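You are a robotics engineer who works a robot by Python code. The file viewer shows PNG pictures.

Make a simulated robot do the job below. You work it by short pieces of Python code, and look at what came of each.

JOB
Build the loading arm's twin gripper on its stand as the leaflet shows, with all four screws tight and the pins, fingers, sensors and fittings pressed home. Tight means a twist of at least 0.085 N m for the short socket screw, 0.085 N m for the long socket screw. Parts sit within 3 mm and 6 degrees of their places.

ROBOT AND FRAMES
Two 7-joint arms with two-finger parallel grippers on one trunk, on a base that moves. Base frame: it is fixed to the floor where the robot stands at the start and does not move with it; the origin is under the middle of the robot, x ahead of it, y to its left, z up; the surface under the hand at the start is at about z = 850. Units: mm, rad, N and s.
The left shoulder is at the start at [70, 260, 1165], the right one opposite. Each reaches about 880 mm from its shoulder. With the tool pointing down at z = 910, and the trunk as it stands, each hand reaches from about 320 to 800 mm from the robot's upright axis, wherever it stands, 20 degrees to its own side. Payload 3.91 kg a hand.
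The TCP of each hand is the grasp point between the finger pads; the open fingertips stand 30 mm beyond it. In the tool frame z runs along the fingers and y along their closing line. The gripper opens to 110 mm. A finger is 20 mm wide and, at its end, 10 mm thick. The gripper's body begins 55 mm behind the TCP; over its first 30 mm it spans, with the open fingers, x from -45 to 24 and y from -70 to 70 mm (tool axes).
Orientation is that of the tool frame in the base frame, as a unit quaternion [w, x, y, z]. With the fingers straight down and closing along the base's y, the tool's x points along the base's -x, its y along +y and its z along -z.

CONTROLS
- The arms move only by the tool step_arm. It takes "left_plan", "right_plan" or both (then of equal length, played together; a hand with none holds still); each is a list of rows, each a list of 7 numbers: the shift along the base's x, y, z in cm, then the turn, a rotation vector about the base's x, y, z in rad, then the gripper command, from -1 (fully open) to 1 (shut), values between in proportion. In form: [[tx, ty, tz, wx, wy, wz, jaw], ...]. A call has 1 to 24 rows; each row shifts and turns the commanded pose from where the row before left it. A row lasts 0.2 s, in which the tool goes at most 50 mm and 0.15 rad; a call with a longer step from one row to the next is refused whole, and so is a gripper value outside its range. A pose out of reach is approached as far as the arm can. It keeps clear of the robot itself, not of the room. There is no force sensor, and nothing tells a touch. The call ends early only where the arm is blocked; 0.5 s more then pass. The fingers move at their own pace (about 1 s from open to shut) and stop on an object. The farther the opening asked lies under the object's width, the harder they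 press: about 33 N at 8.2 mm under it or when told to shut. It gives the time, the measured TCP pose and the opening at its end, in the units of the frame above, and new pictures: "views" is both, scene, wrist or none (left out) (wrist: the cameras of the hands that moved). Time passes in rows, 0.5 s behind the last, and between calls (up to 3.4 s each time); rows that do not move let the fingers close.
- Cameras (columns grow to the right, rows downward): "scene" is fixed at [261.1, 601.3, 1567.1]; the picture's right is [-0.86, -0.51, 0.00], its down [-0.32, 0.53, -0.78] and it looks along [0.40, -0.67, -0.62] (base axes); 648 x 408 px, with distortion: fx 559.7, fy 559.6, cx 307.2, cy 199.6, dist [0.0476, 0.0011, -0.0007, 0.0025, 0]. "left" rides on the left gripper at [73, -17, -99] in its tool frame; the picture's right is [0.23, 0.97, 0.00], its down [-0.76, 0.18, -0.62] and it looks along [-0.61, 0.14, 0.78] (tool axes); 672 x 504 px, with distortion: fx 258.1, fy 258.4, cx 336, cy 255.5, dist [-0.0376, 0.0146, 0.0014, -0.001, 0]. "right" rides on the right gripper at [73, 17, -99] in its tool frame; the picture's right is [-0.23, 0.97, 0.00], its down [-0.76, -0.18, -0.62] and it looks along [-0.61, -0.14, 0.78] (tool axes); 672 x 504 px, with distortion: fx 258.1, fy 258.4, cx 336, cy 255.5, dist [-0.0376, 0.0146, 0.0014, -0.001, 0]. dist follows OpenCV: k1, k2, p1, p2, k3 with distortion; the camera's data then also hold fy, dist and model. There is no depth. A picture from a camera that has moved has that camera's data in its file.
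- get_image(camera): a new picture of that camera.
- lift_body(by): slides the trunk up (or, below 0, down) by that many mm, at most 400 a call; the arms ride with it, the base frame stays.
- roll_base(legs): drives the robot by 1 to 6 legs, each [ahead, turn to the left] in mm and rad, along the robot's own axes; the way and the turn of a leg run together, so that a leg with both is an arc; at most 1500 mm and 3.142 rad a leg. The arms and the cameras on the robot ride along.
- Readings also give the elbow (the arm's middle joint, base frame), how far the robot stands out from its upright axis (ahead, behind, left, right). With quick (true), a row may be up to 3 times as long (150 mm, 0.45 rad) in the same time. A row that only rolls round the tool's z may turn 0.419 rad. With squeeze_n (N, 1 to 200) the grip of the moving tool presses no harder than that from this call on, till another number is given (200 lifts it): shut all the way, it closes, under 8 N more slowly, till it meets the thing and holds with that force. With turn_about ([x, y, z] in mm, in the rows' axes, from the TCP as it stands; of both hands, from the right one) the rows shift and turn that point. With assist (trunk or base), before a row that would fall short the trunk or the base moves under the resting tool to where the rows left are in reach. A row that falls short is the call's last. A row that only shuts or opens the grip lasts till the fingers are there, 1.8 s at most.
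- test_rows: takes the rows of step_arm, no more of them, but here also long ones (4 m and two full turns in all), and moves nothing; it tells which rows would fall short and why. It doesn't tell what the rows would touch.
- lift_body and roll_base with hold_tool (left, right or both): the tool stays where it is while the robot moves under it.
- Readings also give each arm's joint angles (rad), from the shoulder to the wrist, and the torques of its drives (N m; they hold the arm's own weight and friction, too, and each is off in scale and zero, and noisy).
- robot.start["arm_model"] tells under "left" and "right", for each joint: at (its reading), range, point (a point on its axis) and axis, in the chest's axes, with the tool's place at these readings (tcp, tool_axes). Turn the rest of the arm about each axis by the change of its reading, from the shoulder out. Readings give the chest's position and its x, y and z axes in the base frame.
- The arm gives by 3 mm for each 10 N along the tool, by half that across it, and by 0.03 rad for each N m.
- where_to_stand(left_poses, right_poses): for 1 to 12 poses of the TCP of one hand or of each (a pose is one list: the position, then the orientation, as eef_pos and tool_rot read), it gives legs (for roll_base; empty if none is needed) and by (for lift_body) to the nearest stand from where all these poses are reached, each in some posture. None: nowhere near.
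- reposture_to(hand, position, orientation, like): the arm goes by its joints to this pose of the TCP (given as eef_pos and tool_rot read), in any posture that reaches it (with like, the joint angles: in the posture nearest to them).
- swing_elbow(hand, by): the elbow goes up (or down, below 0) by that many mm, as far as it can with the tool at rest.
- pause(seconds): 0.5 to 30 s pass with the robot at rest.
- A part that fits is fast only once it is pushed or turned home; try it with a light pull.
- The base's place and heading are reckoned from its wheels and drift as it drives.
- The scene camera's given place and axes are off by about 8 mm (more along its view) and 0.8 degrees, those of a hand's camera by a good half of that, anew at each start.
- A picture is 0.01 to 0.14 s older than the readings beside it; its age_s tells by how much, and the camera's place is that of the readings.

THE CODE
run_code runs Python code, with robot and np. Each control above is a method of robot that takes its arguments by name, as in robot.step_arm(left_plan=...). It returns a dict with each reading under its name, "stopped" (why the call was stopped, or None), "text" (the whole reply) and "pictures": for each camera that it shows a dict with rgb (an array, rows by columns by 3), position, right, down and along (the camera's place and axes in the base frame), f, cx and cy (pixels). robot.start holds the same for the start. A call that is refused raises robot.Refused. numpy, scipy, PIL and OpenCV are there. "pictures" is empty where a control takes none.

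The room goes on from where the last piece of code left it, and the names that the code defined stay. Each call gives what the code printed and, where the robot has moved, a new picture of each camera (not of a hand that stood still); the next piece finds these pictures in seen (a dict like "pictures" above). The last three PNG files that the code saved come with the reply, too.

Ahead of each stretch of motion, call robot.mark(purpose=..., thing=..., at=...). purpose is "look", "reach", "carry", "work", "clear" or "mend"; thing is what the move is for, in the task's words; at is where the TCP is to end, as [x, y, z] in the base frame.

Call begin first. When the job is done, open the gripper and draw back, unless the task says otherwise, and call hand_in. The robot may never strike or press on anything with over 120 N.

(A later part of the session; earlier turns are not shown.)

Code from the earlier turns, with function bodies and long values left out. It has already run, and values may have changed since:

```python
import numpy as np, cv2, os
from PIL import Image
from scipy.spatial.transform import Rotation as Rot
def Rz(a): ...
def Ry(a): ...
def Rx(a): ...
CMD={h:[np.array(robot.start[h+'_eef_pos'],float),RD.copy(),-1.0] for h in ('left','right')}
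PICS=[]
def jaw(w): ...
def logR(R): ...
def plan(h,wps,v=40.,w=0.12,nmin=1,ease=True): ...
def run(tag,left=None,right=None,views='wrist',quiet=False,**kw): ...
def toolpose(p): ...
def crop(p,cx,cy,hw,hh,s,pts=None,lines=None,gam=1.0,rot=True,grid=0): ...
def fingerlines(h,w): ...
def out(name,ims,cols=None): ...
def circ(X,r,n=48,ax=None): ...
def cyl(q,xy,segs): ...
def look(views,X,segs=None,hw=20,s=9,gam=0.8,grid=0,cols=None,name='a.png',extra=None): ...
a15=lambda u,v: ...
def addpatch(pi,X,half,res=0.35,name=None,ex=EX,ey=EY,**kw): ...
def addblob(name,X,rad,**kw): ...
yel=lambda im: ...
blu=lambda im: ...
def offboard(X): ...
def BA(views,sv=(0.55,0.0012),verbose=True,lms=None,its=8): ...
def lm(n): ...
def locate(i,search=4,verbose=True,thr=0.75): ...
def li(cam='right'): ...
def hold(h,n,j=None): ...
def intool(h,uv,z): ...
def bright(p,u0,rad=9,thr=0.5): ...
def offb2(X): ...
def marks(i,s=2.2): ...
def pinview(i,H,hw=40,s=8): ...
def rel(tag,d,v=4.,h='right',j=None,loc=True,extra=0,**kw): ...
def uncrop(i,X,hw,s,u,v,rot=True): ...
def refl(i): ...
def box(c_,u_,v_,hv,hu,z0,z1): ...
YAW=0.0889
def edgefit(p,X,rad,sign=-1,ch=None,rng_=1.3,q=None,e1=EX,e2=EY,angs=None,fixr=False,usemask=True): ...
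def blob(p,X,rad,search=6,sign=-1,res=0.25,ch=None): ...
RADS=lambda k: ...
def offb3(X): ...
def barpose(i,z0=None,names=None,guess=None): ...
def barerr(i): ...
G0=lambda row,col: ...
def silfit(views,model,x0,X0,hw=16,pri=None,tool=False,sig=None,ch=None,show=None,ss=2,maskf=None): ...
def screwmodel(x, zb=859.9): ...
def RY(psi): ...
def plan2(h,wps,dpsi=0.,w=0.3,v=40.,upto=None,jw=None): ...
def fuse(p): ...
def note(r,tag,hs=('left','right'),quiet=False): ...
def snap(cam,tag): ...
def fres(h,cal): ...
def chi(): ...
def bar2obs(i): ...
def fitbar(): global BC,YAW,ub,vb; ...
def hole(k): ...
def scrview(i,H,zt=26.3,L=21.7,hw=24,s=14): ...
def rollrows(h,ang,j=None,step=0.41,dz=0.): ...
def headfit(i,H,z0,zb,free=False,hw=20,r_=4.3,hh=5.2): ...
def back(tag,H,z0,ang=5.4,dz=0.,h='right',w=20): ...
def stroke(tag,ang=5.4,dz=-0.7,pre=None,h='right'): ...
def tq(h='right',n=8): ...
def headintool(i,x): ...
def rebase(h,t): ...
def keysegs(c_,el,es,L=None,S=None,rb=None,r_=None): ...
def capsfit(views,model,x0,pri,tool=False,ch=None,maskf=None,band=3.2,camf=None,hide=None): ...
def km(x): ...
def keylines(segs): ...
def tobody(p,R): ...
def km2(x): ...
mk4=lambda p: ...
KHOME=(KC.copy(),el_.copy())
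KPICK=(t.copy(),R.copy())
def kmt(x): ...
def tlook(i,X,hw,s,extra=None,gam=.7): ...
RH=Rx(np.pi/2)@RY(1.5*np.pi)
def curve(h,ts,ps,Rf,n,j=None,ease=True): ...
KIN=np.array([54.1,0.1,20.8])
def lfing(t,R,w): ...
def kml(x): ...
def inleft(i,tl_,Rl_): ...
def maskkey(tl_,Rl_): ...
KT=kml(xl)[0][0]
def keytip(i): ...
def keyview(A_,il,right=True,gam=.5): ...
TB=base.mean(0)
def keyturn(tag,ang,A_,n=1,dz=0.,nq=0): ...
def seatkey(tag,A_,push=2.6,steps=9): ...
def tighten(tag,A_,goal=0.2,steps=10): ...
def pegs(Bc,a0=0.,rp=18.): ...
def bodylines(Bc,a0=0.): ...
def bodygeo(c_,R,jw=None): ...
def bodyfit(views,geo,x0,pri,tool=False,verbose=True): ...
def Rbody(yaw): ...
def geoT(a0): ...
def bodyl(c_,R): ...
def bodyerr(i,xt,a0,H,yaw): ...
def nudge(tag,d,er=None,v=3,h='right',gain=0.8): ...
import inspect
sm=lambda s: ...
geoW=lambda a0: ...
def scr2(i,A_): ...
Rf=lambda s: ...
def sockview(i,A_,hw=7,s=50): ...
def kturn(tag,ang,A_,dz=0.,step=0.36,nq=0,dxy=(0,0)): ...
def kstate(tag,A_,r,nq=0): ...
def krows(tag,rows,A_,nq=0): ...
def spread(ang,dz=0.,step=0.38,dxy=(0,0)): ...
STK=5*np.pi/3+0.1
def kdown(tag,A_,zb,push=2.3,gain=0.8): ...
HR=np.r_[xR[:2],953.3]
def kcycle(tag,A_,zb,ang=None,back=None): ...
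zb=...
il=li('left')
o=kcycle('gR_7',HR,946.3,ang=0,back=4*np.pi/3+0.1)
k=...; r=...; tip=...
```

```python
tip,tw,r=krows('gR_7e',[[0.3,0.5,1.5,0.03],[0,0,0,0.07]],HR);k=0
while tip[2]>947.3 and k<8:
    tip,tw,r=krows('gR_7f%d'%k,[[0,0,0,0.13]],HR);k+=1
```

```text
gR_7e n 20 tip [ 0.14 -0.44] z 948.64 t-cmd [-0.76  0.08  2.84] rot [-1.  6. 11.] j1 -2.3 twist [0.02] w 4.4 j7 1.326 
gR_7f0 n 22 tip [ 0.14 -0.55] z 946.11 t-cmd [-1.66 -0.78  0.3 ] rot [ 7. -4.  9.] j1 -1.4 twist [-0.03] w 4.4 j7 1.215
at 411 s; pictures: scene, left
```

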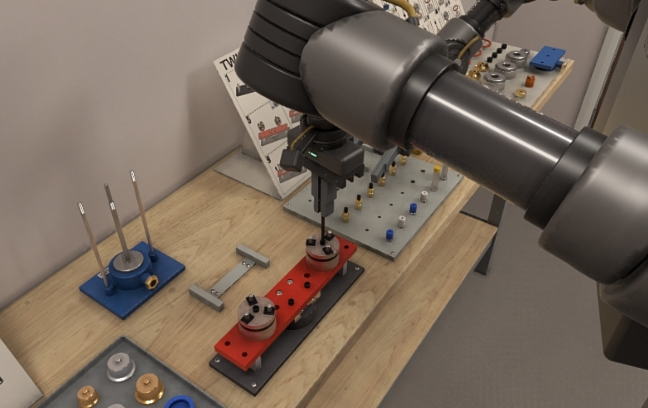

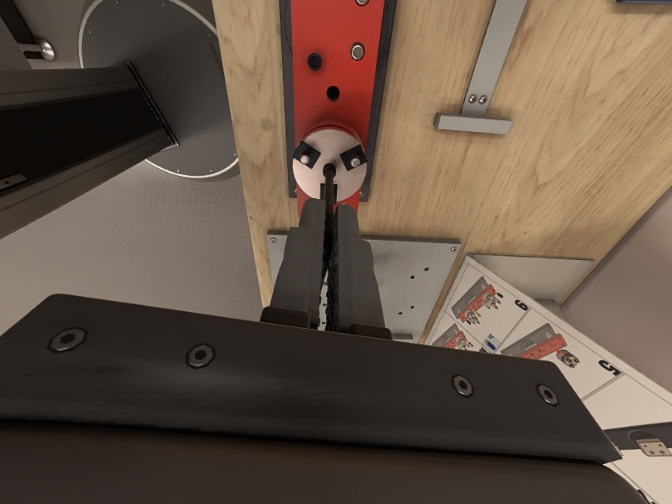

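```python
tip,tw,r=krows('gR_7g',[[0,0.2,-1.6,0.05],[0,0,0,0.14]],HR);k=0
while tw<0.09 and r['left_width']<4.7 and r['left_joint angles'][6]>-2.2 and tip[2]<947.3:
    tip,tw,r=krows('gR_7d%d'%k,[[0,0,0,0.14]]*2,HR);k+=1
if tip[2]<947.3 and r['left_joint angles'][6]>-2.2:
    for k in range(6):
        tip,tw,r=krows('gR_7t%d'%k,[[0,0,0,0.09]],HR,nq=2)
        if tw>0.185 or r['left_width']>5.2 or tip[2]>947.3: break
il=li('left');out('a.png',keyview(np.r_[HR[:2],948.8],il,right=True))
```

```text
gR_7g n 27 tip [ 0.16 -0.65] z 946.36 t-cmd [-1.07 -0.63  2.15] rot [ 2.  2. 13.] j1 -0.9 twist [0.01] w 4.4 j7 1.038 
gR_7d0 n 31 tip [-0.13 -0.68] z 946.16 t-cmd [-1.65 -0.46  1.96] rot [-0. -1. 18.] j1 -1.8 twist [-0.] w 4.4 j7 0.787 
gR_7d1 n 22 tip [-0.23 -0.58] z 946.11 t-cmd [-1.99 -0.37  1.9 ] rot [-0. -3. 10.] j1 -1.9 twist [0.04] w 4.4 j7 0.536 
gR_7d2 n 22 tip [-0.29 -0.41] z 946.12 t-cmd [-1.65 -0.3   1.92] rot [ 1.  1. 13.] j1 -2.3 twist [0.04] w 4.4 j7 0.276 
gR_7d3 n 21 tip [-0.14 -0.3 ] z 946.04 t-cmd [-1.41  0.08  1.84] rot [-2.  2. 13.] j1 -1.9 twist [0.03] w 4.4 j7 0.0 
gR_7d4 n 15 tip [-0.09 -0.3 ] z 945.98 t-cmd [-1.6  -0.17  1.78] rot [ 1. -0.  8.] j1 -1.8 twist [-0.03] w 4.4 j7 -0.29 
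gR_7d5 n 12 tip [-0.08 -0.29] z 945.99 t-cmd [-1.09 -0.55  1.79] rot [ 5.  5. 10.] j1 -1.3 twist [0.02] w 4.4 j7 -0.55 
gR_7d6 n 12 tip [-0.06 -0.39] z 945.99 t-cmd [-1.   -0.88  1.8 ] rot [ 7.  6. 14.] j1 -0.5 twist [-0.03] w 4.4 j7 -0.841 
gR_7d7 n 6 tip [ 0.23 -0.59] z 945.83 t-cmd [-0.8  -0.22  1.63] rot [-2.  5. 11.] j1 -2.2 twist [-0.01] w 4.4 j7 -1.124 
gR_7d8 n 9 tip [-0.12 -0.56] z 945.92 t-cmd [-2.15 -0.31  1.72] rot [-1. -6. 10.] j1 -2.9 twist [0.03] w 4.4 j7 -1.4 
gR_7d9 n 19 tip [-0.29 -0.75] z 946.00 t-cmd [-1.27 -0.35  1.8 ] rot [-2.  5. 13.] j1 -1.6 twist [-0.03] w 4.4 j7 -1.674 
gR_7d10 n 23 tip [-0.15 -0.46] z 945.93 t-cmd [-1.79 -0.13  1.73] rot [-1. -2. 16.] j1 -2.6 twist [0.09] w 4.4 j7 -1.95 
gR_7d11 n 27 tip [ 0.09 -0.49] z 945.73 t-cmd [-2.03 -0.15  1.53] rot [-1. -7. 19.] j1 -3.5 twist [0.37] w 4.5 j7 -2.231
at 422 s; pictures: scene, left, a.png
```

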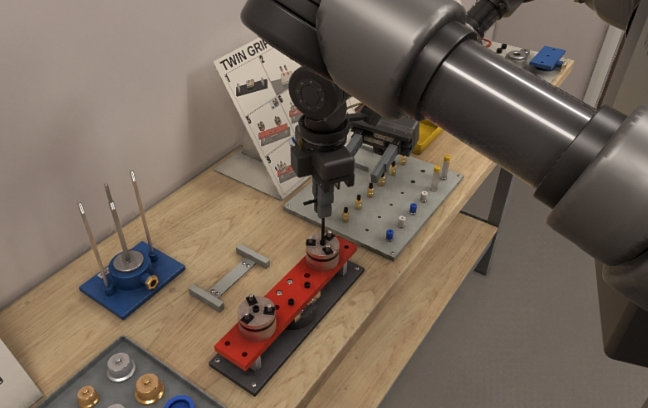

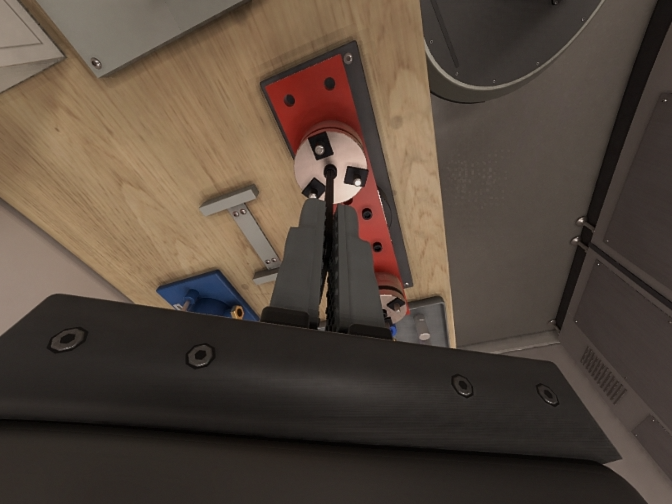

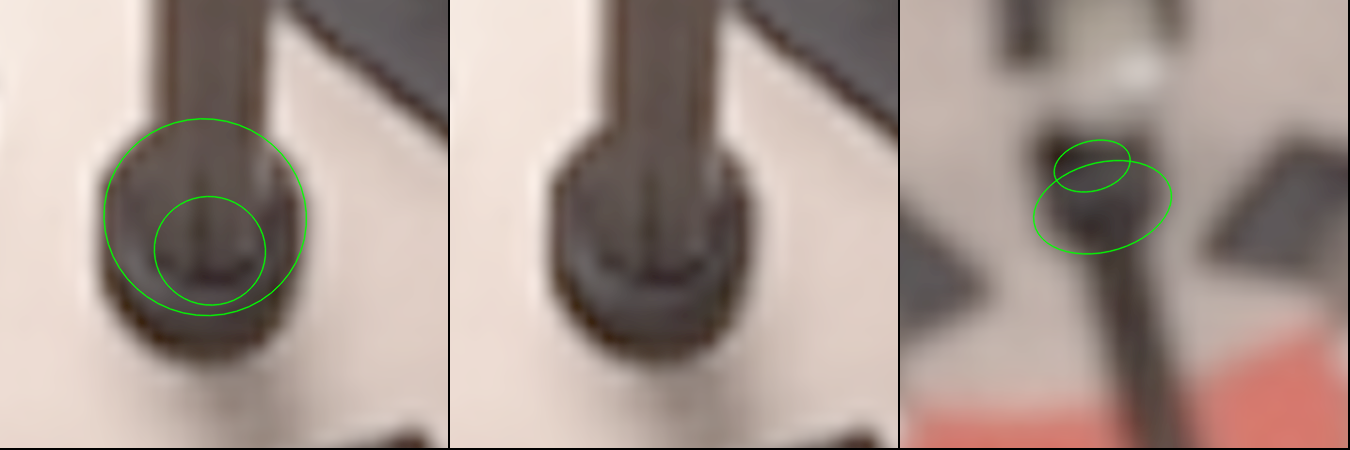

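```python
o=tq('left',4);print(-(o[:,6]-TB[6]))
snap('right','side');ir=li('right');locate(ir);snap('scene','chk');isc=li('scene')
il=li('left');t,R=toolpose(PICS[il]);cn=t+R@[1.3,0.3,2.5]
ex=[np.array([cn,t+R@KT]),np.array([cn,cn+R@[-33,0,0]])]
out('a.png',look([ir],cn,None,hw=70,s=6,name=None,extra=ex,gam=.6)+look([isc],cn,None,hw=35,s=12,name=None,extra=ex,gam=.6))
```

```text
torque mean [21.118, 2.42, 5.55, -0.85, -0.093, 0.565, -0.275] sd [0.336, 0.158, 0.183, 0.191, 0.019, 0.036, 0.03] w 4.5
[0.3  0.26 0.24 0.22]
loc 251 side 16 med 0.11 max 0.58 dv [-0.09  0.14 -0.72 -0.5  -0.49 -0.59] tool [ 573.88  -97.22 1025.78] -cmd [ 0.88 -2.22  0.78] rot [ 0.31 -0.22 -3.76]
at 424 s; pictures: scene, a.png
```

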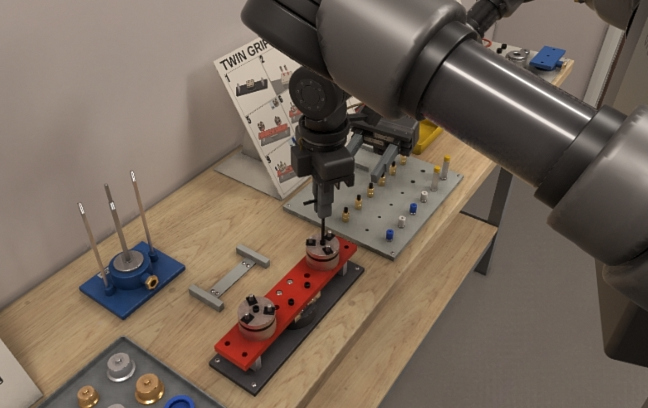

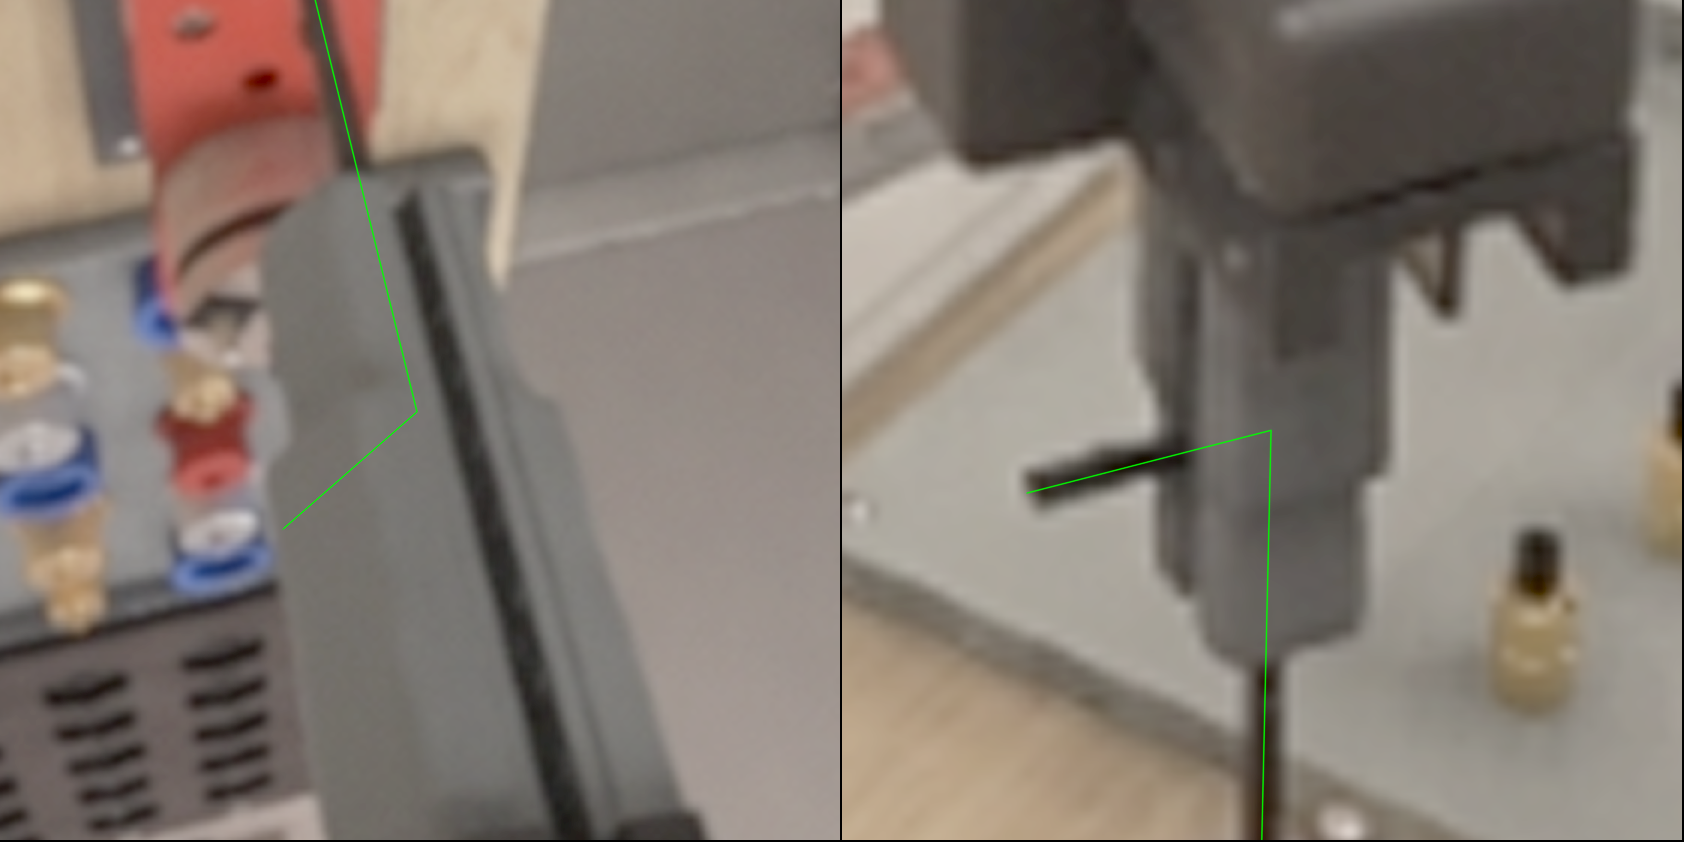

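```python
p0=CMD['left'][0].copy();R0=CMD['left'][1].copy();ps0=np.arctan2(-R0[1,0],-R0[0,0])%(2*np.pi)
PC=np.array([572.,71.,1074.]);KC=np.array([1.3,0.3,2.5]);PLh=PC-RY(np.pi)@KC+[1.5,0.3,0]
robot.mark(purpose='carry',thing='hex key back to the right hand',at=[float(v) for v in PLh])
rows=[[0,0,0.1,0,0,0.1,1.0],[0,0,0.5,0,0,0.02,1.0],[0,0,1.0,0,0,0,1.0]]
S0=[CMD['left'][0].copy(),CMD['left'][1].copy(),1.0];CMD['left'][0]=p0+[0,0,16];CMD['left'][1]=Rz(0.12)@R0;Ra=CMD['left'][1].copy();e0=logR(Ra@RY(ps0+0.12).T)
rows+=curve('left',[0,.4,1],[p0+[0,0,16],p0+[-2,10,33],PLh],lambda s:Rot.from_rotvec(e0*(1-s)).as_matrix()@RY(ps0+0.12+(np.pi-ps0-0.12)*s),9)
CMD['left']=S0
tr,Rr=toolpose(PICS[ir]);rebase('right',tr);CMD['right'][1]=Rr;e1=logR(RH@Rr.T);PRh=PC-RH@KIN
rr=hold('right',5)+curve('right',[0,1],[tr,PRh+[0,-8,0]],lambda s:Rot.from_rotvec(e1*s).as_matrix()@Rr,9,j=jaw(36))
rows+=hold('left',2)
print(ps0,robot.test_rows(left_plan=rows,right_plan=rr)['text'])
```

```text
left max step 0.67 0.29
right max step 1.89 0.03
0.8928024488033945 every row is in reach
at 424 s; pictures: scene
```

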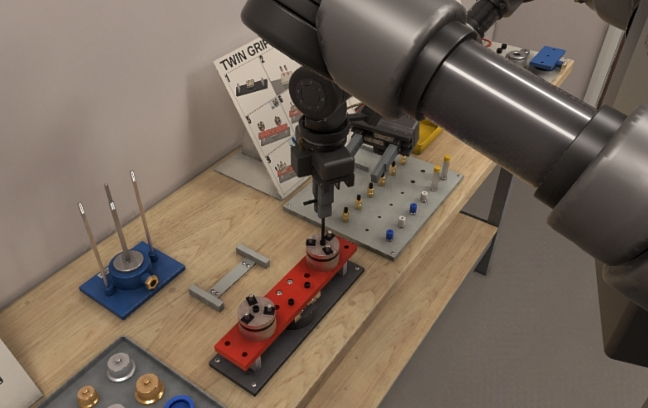

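```python
r=run('hb_a',left=rows,right=rr,quick=True)
il=li('left');ir=li('right');tl,Rl=locate(il,search=6);tr,Rr=locate(ir,search=6)
cn=tl+Rl@KC;tp=tl+Rl@KT;print('corner in right',Rr.T@(cn-tr),'tip',Rr.T@(tp-tr),'want',KIN)
ex=[np.array([cn,tp]),np.array([cn,cn+Rl@[-33,0,0]])]
snap('scene','chk');isc=li('scene')
out('a.png',look([ir],(cn+tp)/2,None,hw=90,s=4.5,name=None,extra=ex,gam=.6)+look([il],(cn+tp)/2,None,hw=60,s=6.7,name=None,extra=ex,gam=.6))
```

```text
hb_a left cmd [ 572.2   71.6 1076.5] d [-1.4  1.   0.7] dr(mrad) [-0. -2. 12.] w 4.4 q [ 1.88 -0.12 -1.9   1.58 -1.2   0.3  -0.07] camd [-1.4  3.4 -0.3]
hb_a right cmd [ 571.9   42.2 1019.9] d [-0.4  2.3  0.3] dr(mrad) [-4.  4.  8.] w 36.1 q [ 1.09  0.78 -1.94  1.87  0.41  0.31 -2.12] camd [ 2.4  1.3 -0.1]
loc 254 hb_a 14 med 0.13 max 1.61 dv [ 0.3   0.38 -0.46 -0.25 -0.28 -0.04] tool [ 571.44   73.61 1076.08] -cmd [-0.76  2.01 -0.42] rot [-1.61 -3.53 11.57]
loc 253 hb_a 2 med 0.21 max 0.27 dv [ 0.09 -0.47 -0.57 -1.28 -0.26 -0.11] tool [ 572.5    43.24 1019.15] -cmd [ 0.6   1.04 -0.75] rot [-4.91  2.44  8.67]
corner in right [54.58  0.38 29.81] tip [-36.96   0.56  30.52] want [54.1  0.1 20.8]
at 427 s; pictures: scene, right, left, a.png
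```

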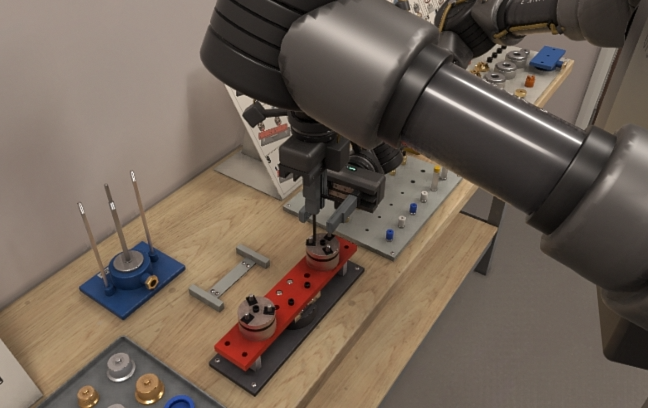

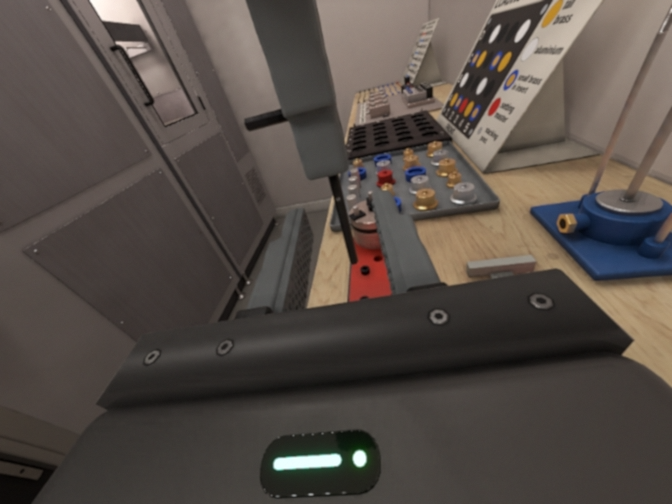

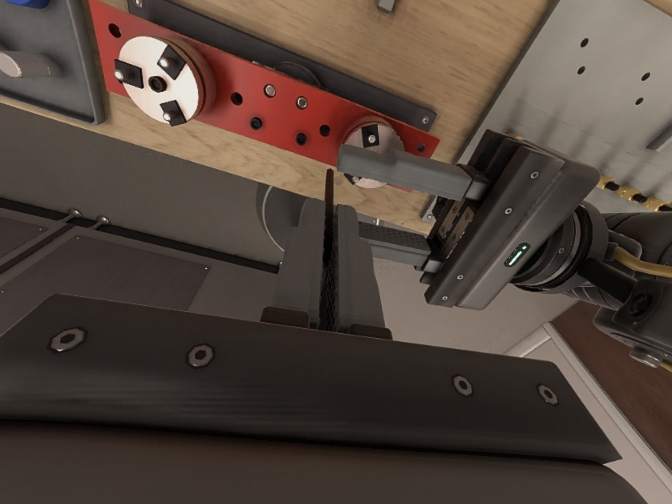

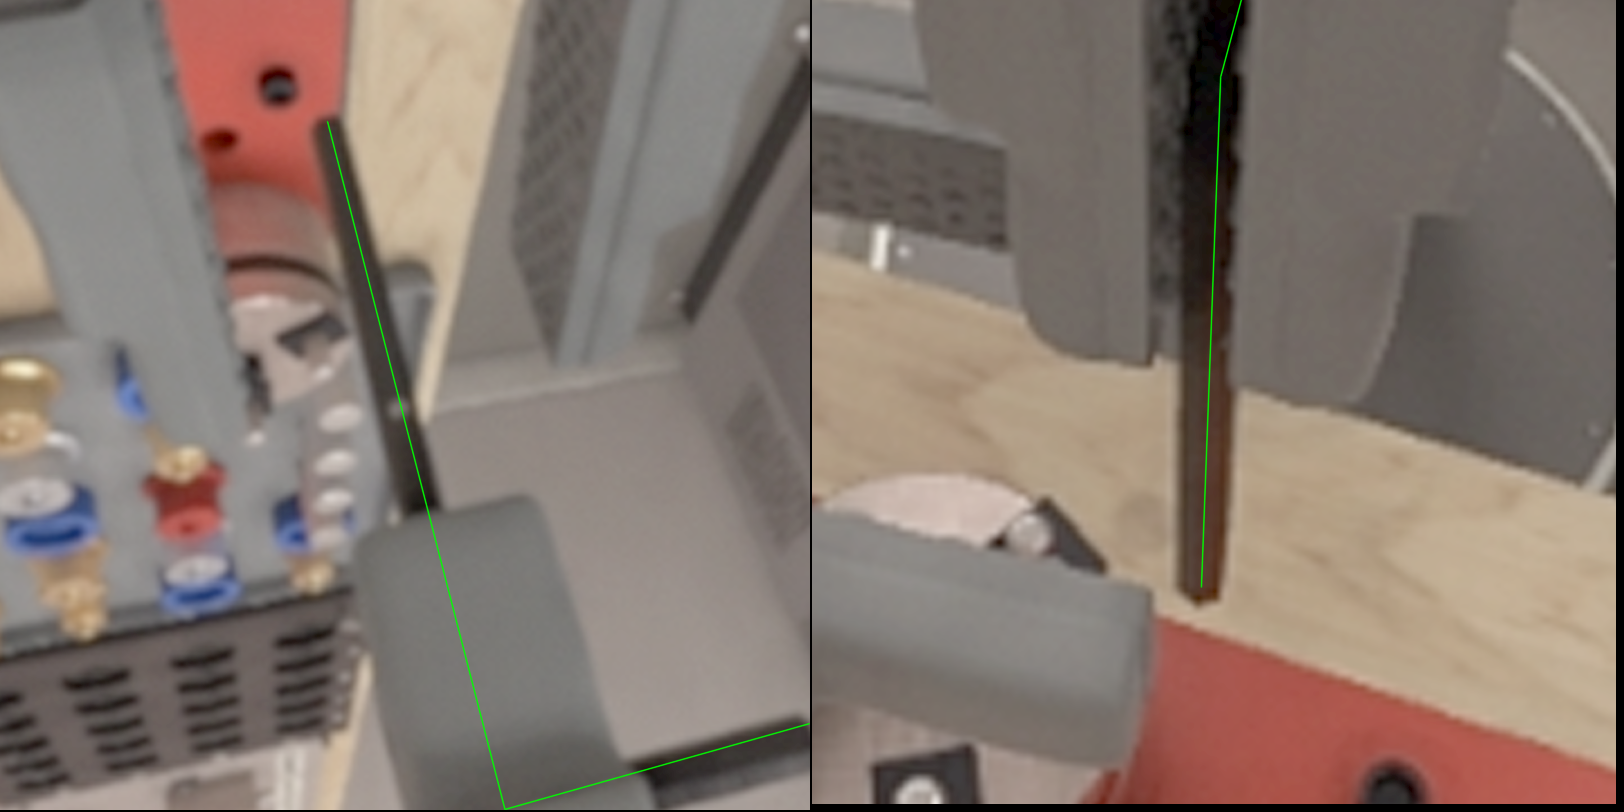

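```python
d=Rr@(np.array([54.58,0.45,30.1])-KIN);print(d)
robot.mark(purpose='reach',thing='hex key',at=[float(v) for v in tr+d])
r=run('hb_b',right=plan('right',[(CMD['right'][0]+d,None,jaw(14))],v=3.5,ease=False),quiet=True)
ir=li('right');tr,Rr=locate(ir);print('corner in right',Rr.T@(cn-tr),'tip',Rr.T@(tp-tr),r['right_width'])
out('a.png',look([ir],(cn+tp)/2,None,hw=90,s=4.5,name=None,extra=ex,gam=.6))
```

```text
[0.27 9.3  0.43]
no landmarks
corner in right [53.41  1.52 20.52] tip [-38.14   1.7   20.95] 14.3
at 428 s; pictures: scene, right, a.png
```

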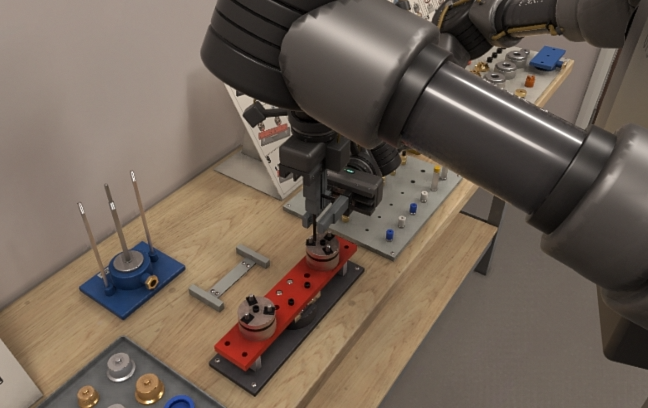

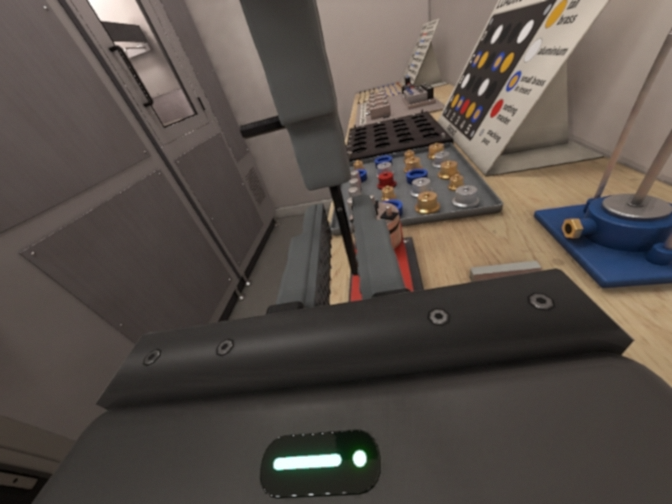

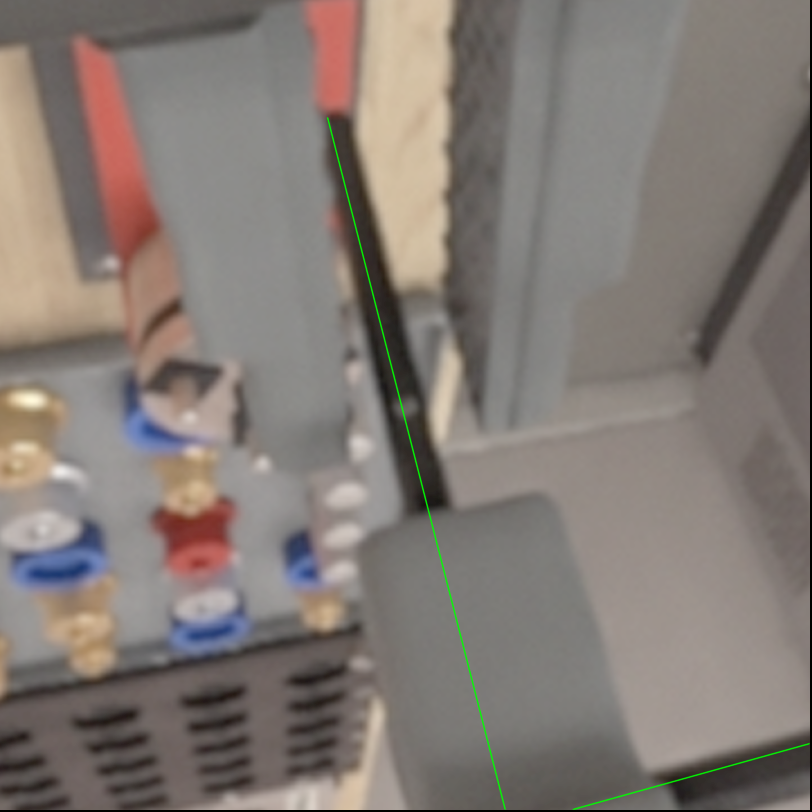

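```python
r=run('hb_c',right=[[0,0,0,0,0,0,1.0]],quiet=True);print(r['right_width'])
if 3.5<r['right_width']<6.5:
    robot.mark(purpose='clear',thing='hex key (left hand lets go)',at=[600.,460.,1115.])
    r=run('hb_d',left=[[0,0,0,0,0,0,jaw(30)],[0,0.1,1.0,0,0,0,jaw(30)],[0,0.6,2.0,0,0,0,jaw(30)],[0,1.5,1.5,0,0,0,jaw(30)]],quiet=True);print(r['right_width'],r['left_width'])
snap('right','key');ir=li('right')
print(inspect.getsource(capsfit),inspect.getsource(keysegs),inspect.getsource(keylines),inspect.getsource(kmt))
ex=[np.array([KIN+[-91.5,0,0],KIN,KIN+[0,-33,0]])]
out('a.png',[tlook(ir,KIN+[-30,0,0],110,4,extra=ex)])
```

```text
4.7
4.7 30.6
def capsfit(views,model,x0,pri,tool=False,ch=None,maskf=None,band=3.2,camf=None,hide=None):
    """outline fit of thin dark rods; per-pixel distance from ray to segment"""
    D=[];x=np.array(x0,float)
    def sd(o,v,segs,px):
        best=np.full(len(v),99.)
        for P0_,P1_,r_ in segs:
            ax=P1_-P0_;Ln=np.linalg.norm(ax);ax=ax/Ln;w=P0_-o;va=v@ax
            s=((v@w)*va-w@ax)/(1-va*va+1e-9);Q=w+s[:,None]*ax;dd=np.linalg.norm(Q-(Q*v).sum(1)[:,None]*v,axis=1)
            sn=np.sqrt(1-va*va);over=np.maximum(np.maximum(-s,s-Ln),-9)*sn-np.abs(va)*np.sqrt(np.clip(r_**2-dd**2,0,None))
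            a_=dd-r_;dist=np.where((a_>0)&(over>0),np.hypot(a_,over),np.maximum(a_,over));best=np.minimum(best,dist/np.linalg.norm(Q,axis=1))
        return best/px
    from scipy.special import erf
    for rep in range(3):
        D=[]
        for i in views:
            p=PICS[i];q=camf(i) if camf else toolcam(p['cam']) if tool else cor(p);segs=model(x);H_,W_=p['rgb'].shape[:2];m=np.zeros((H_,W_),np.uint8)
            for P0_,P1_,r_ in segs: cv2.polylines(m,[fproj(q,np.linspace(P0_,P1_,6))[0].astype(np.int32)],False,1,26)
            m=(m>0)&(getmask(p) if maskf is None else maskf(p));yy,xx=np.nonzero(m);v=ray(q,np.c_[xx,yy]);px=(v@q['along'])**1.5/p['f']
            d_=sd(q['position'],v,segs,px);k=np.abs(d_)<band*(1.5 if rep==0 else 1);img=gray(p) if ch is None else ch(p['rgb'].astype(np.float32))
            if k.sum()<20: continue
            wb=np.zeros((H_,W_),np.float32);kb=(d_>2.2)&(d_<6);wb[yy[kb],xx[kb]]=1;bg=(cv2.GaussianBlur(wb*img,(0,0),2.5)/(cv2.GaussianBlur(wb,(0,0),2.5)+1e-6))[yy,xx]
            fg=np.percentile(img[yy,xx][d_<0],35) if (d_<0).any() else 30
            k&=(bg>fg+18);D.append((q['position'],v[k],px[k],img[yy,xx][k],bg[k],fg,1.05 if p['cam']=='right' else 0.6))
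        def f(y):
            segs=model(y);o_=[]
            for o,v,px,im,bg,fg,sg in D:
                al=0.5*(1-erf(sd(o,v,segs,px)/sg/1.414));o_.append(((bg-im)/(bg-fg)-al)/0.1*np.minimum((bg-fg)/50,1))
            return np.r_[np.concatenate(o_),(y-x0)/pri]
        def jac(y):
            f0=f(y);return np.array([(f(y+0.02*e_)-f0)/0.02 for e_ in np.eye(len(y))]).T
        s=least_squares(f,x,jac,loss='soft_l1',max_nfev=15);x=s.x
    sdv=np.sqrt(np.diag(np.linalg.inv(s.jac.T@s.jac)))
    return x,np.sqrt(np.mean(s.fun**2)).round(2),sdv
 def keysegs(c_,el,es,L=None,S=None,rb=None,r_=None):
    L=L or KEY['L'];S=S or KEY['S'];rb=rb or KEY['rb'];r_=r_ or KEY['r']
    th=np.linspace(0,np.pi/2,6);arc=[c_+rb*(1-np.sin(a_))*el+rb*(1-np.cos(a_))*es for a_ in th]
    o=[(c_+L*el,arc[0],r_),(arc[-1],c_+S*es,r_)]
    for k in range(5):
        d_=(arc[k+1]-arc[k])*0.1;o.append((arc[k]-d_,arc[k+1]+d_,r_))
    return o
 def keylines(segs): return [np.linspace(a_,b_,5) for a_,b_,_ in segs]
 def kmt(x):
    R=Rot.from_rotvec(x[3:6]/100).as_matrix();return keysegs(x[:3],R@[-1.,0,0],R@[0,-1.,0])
at 431 s; pictures: scene, right, left, a.png
```

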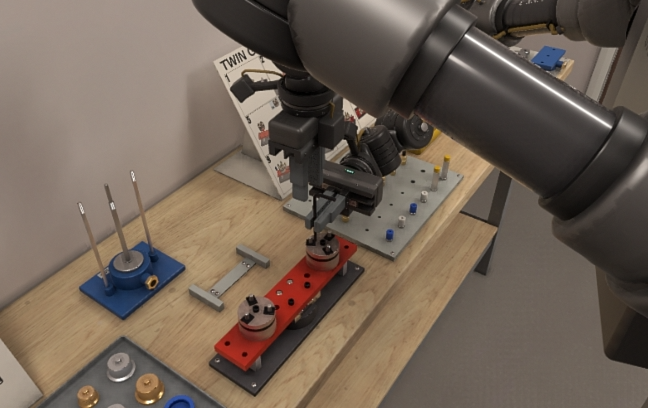

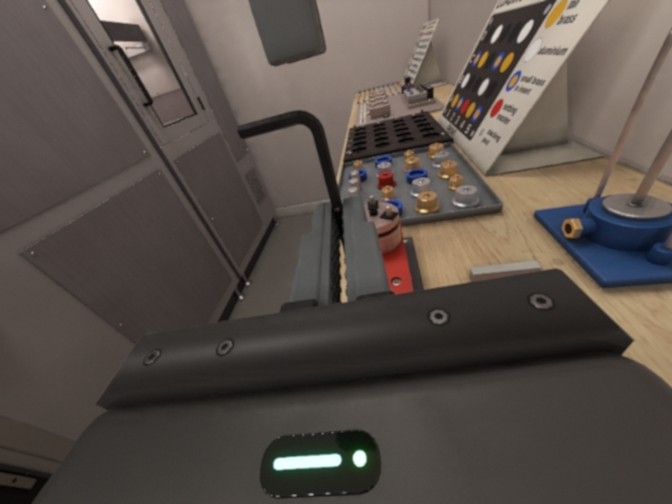

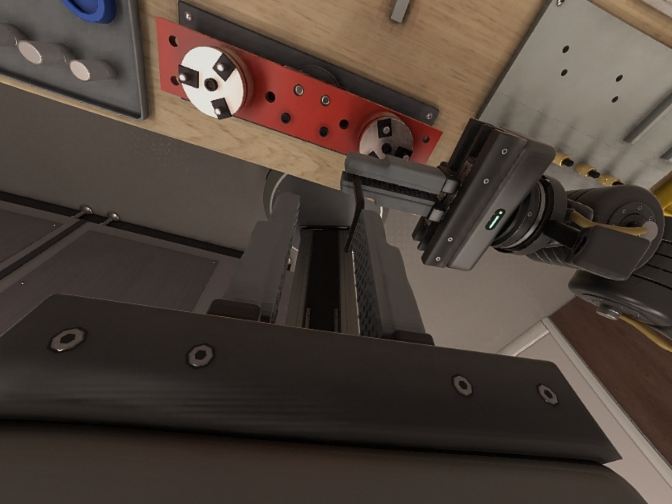

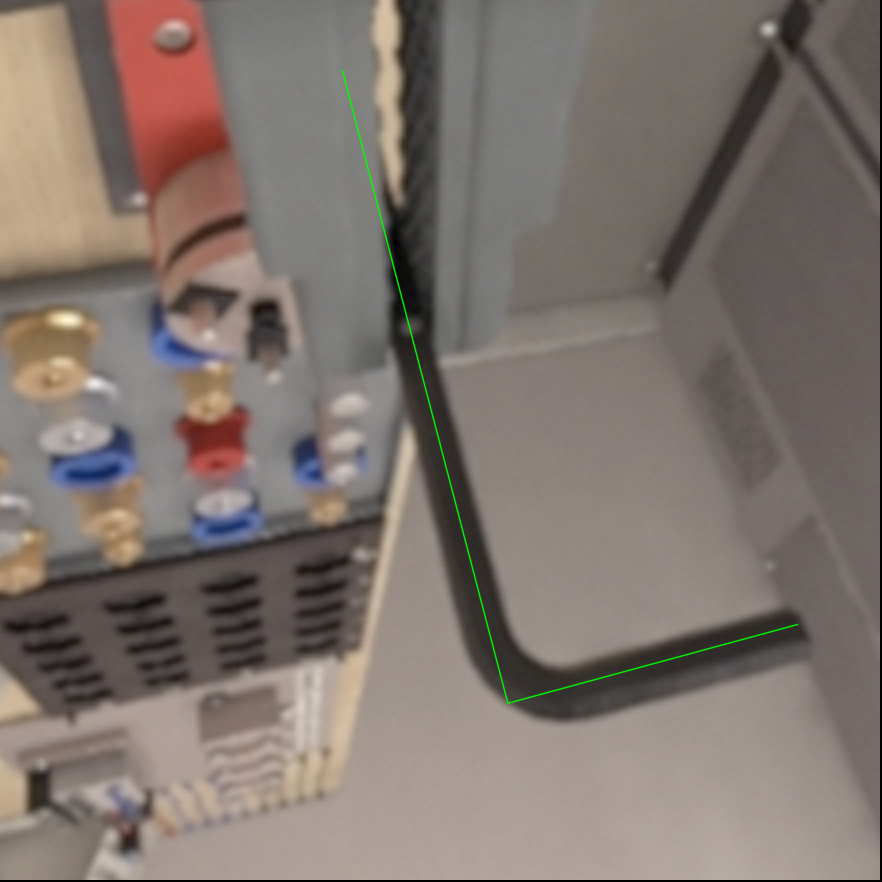

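```python
PK,RK=KPICK;RK=RY(np.pi/2-YAW)
robot.mark(purpose='carry',thing='hex key to its rests',at=[float(v) for v in PK])
p0=CMD['right'][0].copy();R0=CMD['right'][1].copy();e0=logR(R0@RH.T);psk=np.pi/2-YAW
sm=lambda s:np.clip((s-0.03)/0.85,0,1)
Rf=lambda s:Rot.from_rotvec(e0*(1-s)).as_matrix()@Rx(np.pi/2*(1-sm(s)))@RY(1.5*np.pi+(psk-1.5*np.pi)*sm(s))
rr=curve('right',[0,.3,.75,1],[p0,[585,-50,1025],[648,-275,985],PK+[0,1.5,20]],Rf,17)
pl=CMD['left'][0].copy();Rl0=CMD['left'][1].copy()
rl=curve('left',[0,1],[pl,[600,460,1115]],lambda s:Rl0,17)
print(robot.test_rows(left_plan=rl,right_plan=rr)['text'])
r=run('kh_a',left=rl,right=rr,quick=True)
ir=li('right');t,R=locate(ir,search=6);print(r['left_elbow'])
xk,e_,sd_=capsfit([ir],kmt,np.r_[KIN,0,0,0],np.array([1,.3,.7,1,1,1]),tool=True);print(xk,e_,sd_)
kc,kd=KHOME;es=np.array([kd[1],-kd[0],0])
out('a.png',look([ir],kc+kd*40,None,hw=130,s=4,name=None,extra=[np.array([kc+91.5*kd,kc,kc+33*es])],gam=.7))
Image.fromarray(PICS[96]['rgb']).save('b.png')
```

```text
right max step 4.11 0.27
left max step 2.39 0.0
every row is in reach
kh_a left cmd [ 600.  460. 1115.] d [-2.   1.4  0. ] dr(mrad) [-2. -0. 12.] w 30.6 q [ 2.04  0.56 -2.25  1.51 -1.18  0.42 -0.88] camd [-1.2  2.6  0.1]
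kh_a right cmd [ 659.8 -311.3  915.2] d [-1.1  0.6 -1. ] dr(mrad) [-4. -4. -1.] w 4.7 q [ 1.58  0.95 -2.08  1.69 -1.07 -0.06  1.03] camd [-1.79  0.02 -0.65]
loc 260 kh_a 6 med 0.03 max 0.05 dv [ 0.69 -0.12  0.5   0.33 -0.41 -1.1 ] tool [ 659.34 -311.26  914.87] -cmd [-0.44  0.05 -0.38] rot [-3.75 -5.21 -0.1 ]
[370.9, 522.8, 1443.1]
[54.31  0.12 23.7   3.51  8.63  0.94] 0.66 [0.02 0.02 0.15 0.36 1.17 0.11]
at 434 s; pictures: scene, right, left, a.png, b.png
```

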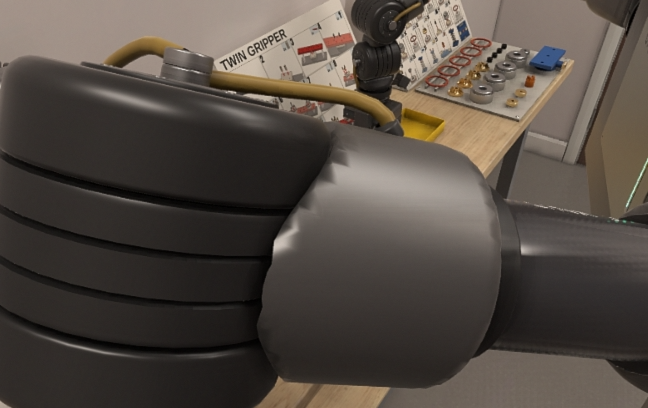

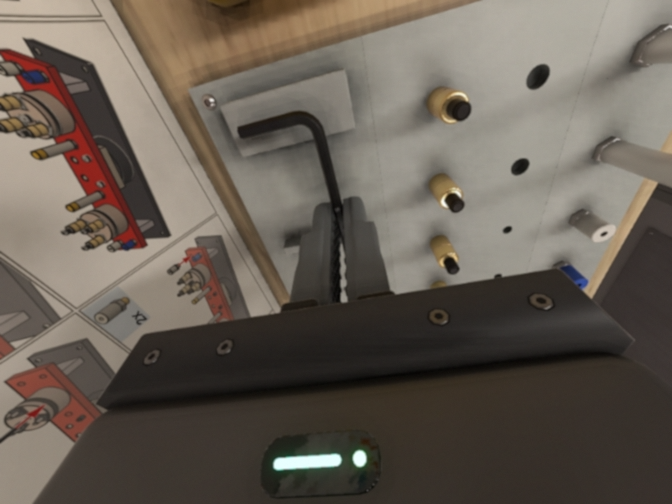

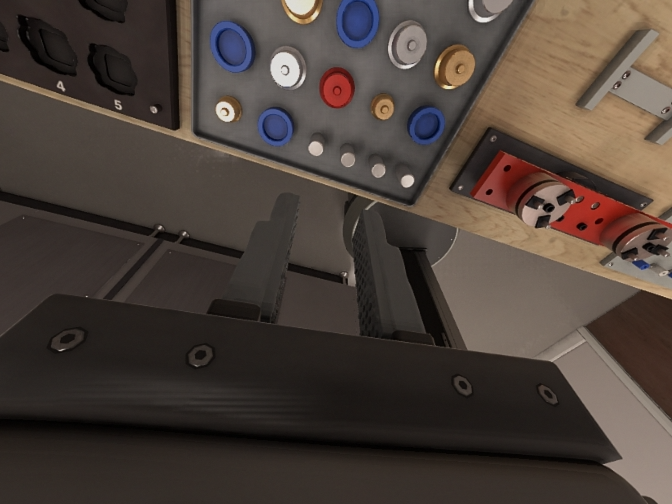

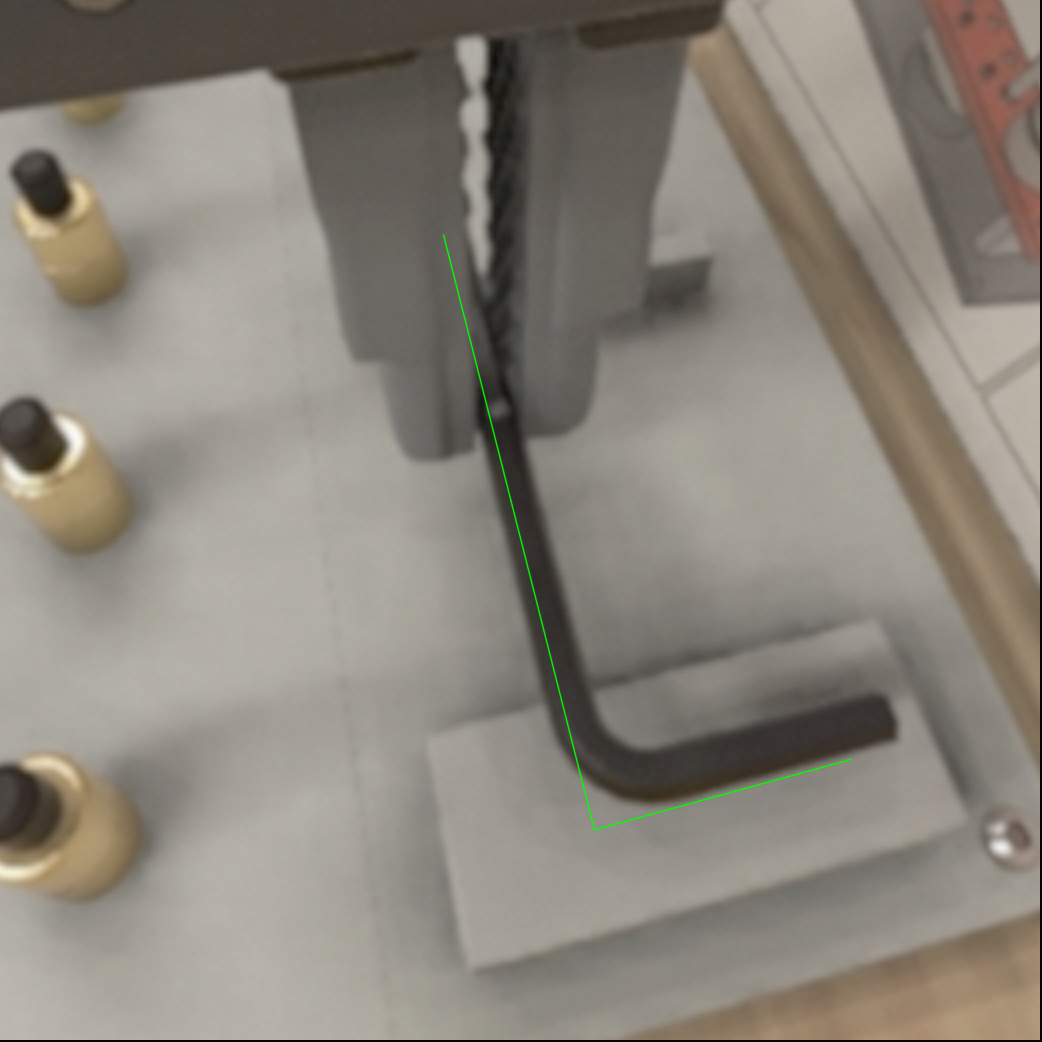

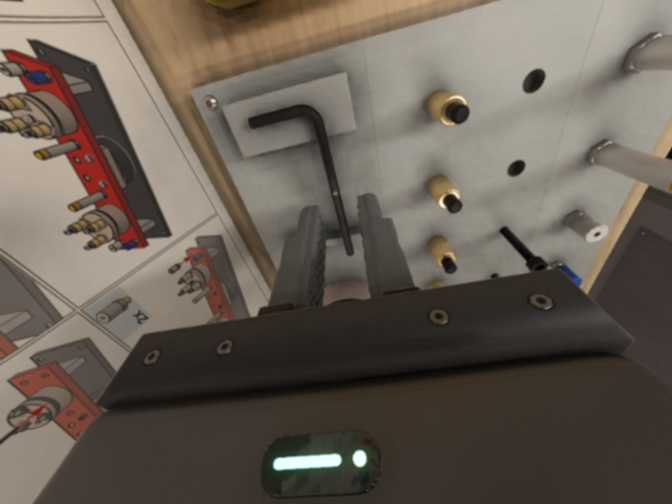

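```python
print(capsfit([98],kmt,np.r_[KIN,0,0,0],np.array([1,.3,.7,1,1,1]),tool=True)[:2])
d=PK+[0,0,0.6]-t
ir,r=nudge('kh_b',d,logR(RK@R.T),v=5,gain=0.8);t,R=toolpose(PICS[ir]);print(r['right_joint torques'])
out('a.png',look([ir,97],kc+kd*30,None,hw=100,s=4,name=None,extra=[np.array([kc+91.5*kd,kc,kc+33*es])],gam=.7))
```

```text
(array([54.03,  0.15, 22.25,  2.57,  1.27,  0.52]), np.float64(1.03))
loc 262 kh_b 4 med 0.10 max 0.10 dv [-0.   -0.32 -0.4  -0.1   0.59 -0.9 ] tool [ 658.66 -312.84  896.48] -cmd [-1.47 -0.29  0.25] rot [ 0.15 -5.31  0.16]
[18.97, 4.03, 6.11, -0.24, 0.13, 0.03, -0.19]
at 436 s; pictures: scene, right, a.png
```

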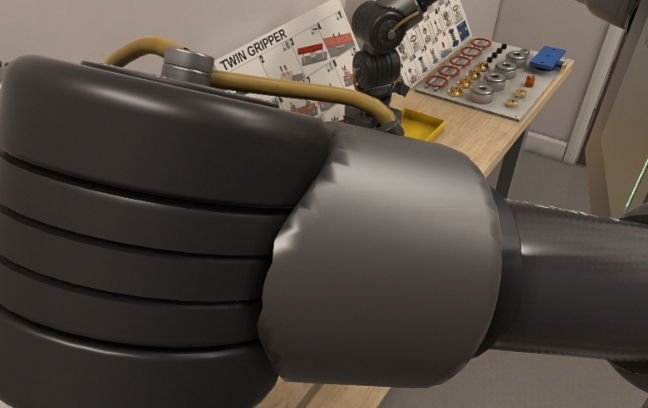

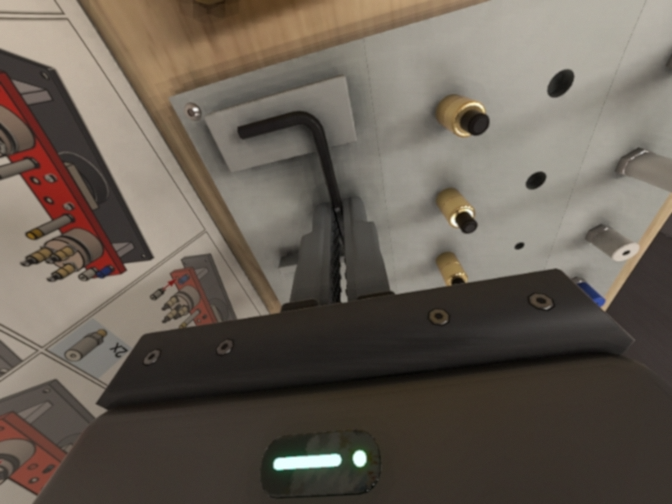

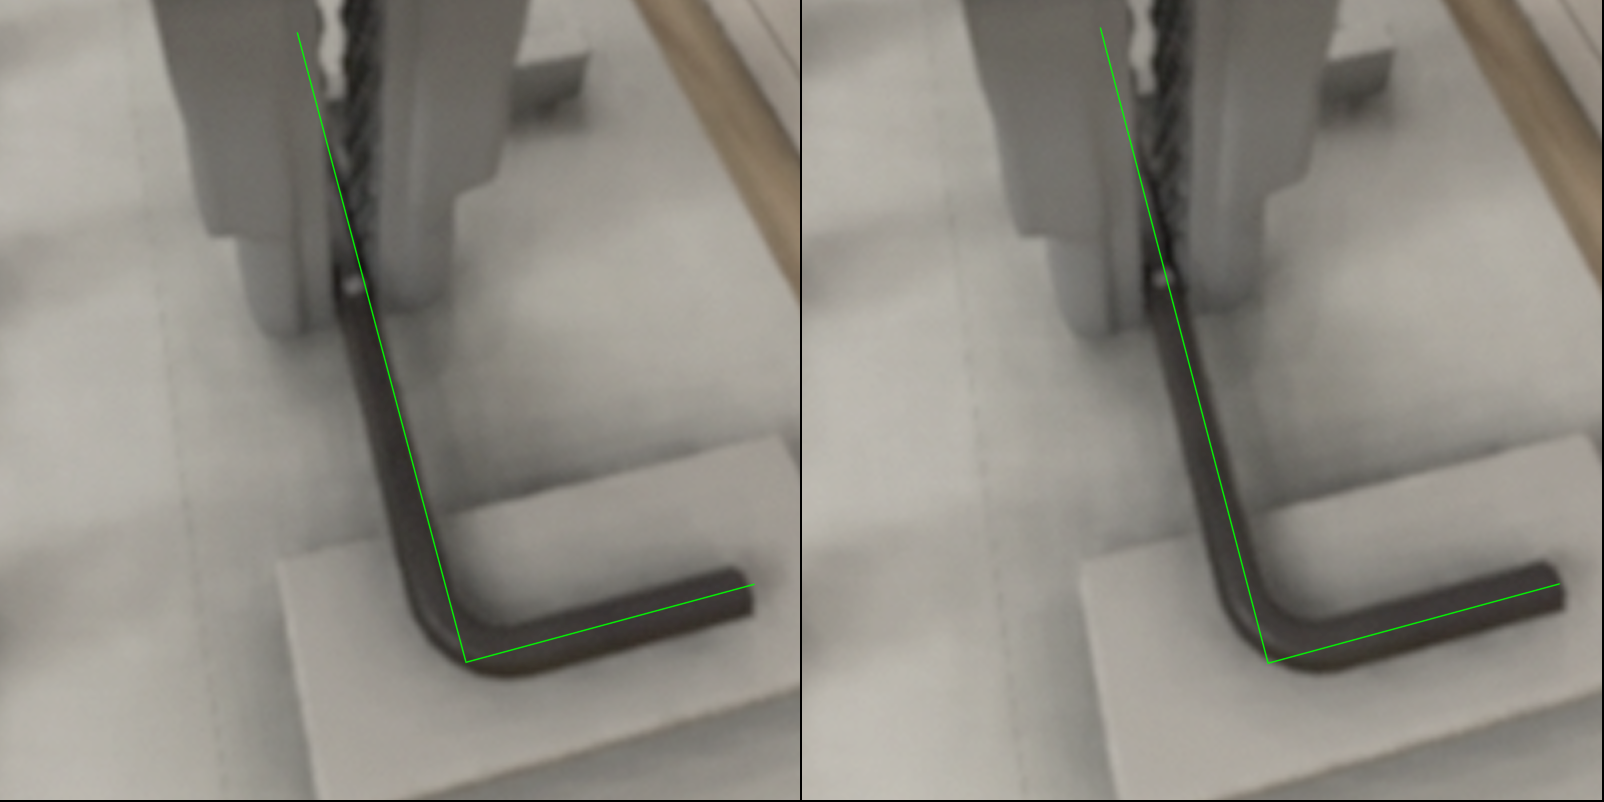

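```python
robot.mark(purpose='clear',thing='hex key',at=[float(PK[0]),float(PK[1]),950.])
r=run('kh_c',right=[[0,0,-0.08,0,0,0,1.0],[0,0,0,0,0,0,jaw(28)],[0,0,0.8,0,0,0,jaw(28)],[0,0,2.0,0,0,0,jaw(28)],[-0.5,0,2.4,0,0,0,jaw(28)]])
ir=li('right');t,R=locate(ir,search=6)
out('a.png',look([ir],kc+kd*40,None,hw=80,s=6,name=None,extra=[np.array([kc+91.5*kd,kc,kc+33*es])],gam=.7))
SA=np.r_[lm('senA')['X'][:2],885.];
out('b.png',look([162,163,164,260,ir,96],SA,None,hw=60,s=4.5,name=None,gam=.7),3)
```

```text
kh_c right cmd [ 655.1 -312.5  947.4] d [-2.3  0.4  1.4] dr(mrad) [-1. -8. -1.] w 27.7 q [ 1.66  0.99 -2.08  1.77 -1.13 -0.03  1.06] camd [-1.66  0.73  2.32]
loc 263 kh_c 15 med 0.12 max 0.20 dv [-0.16  0.37  0.1  -0.16  1.69 -0.4 ] tool [ 653.18 -311.54  949.47] -cmd [-1.95  1.01  2.04] rot [-0.2  -6.73  0.38]
at 437 s; pictures: scene, right, a.png, b.png
```

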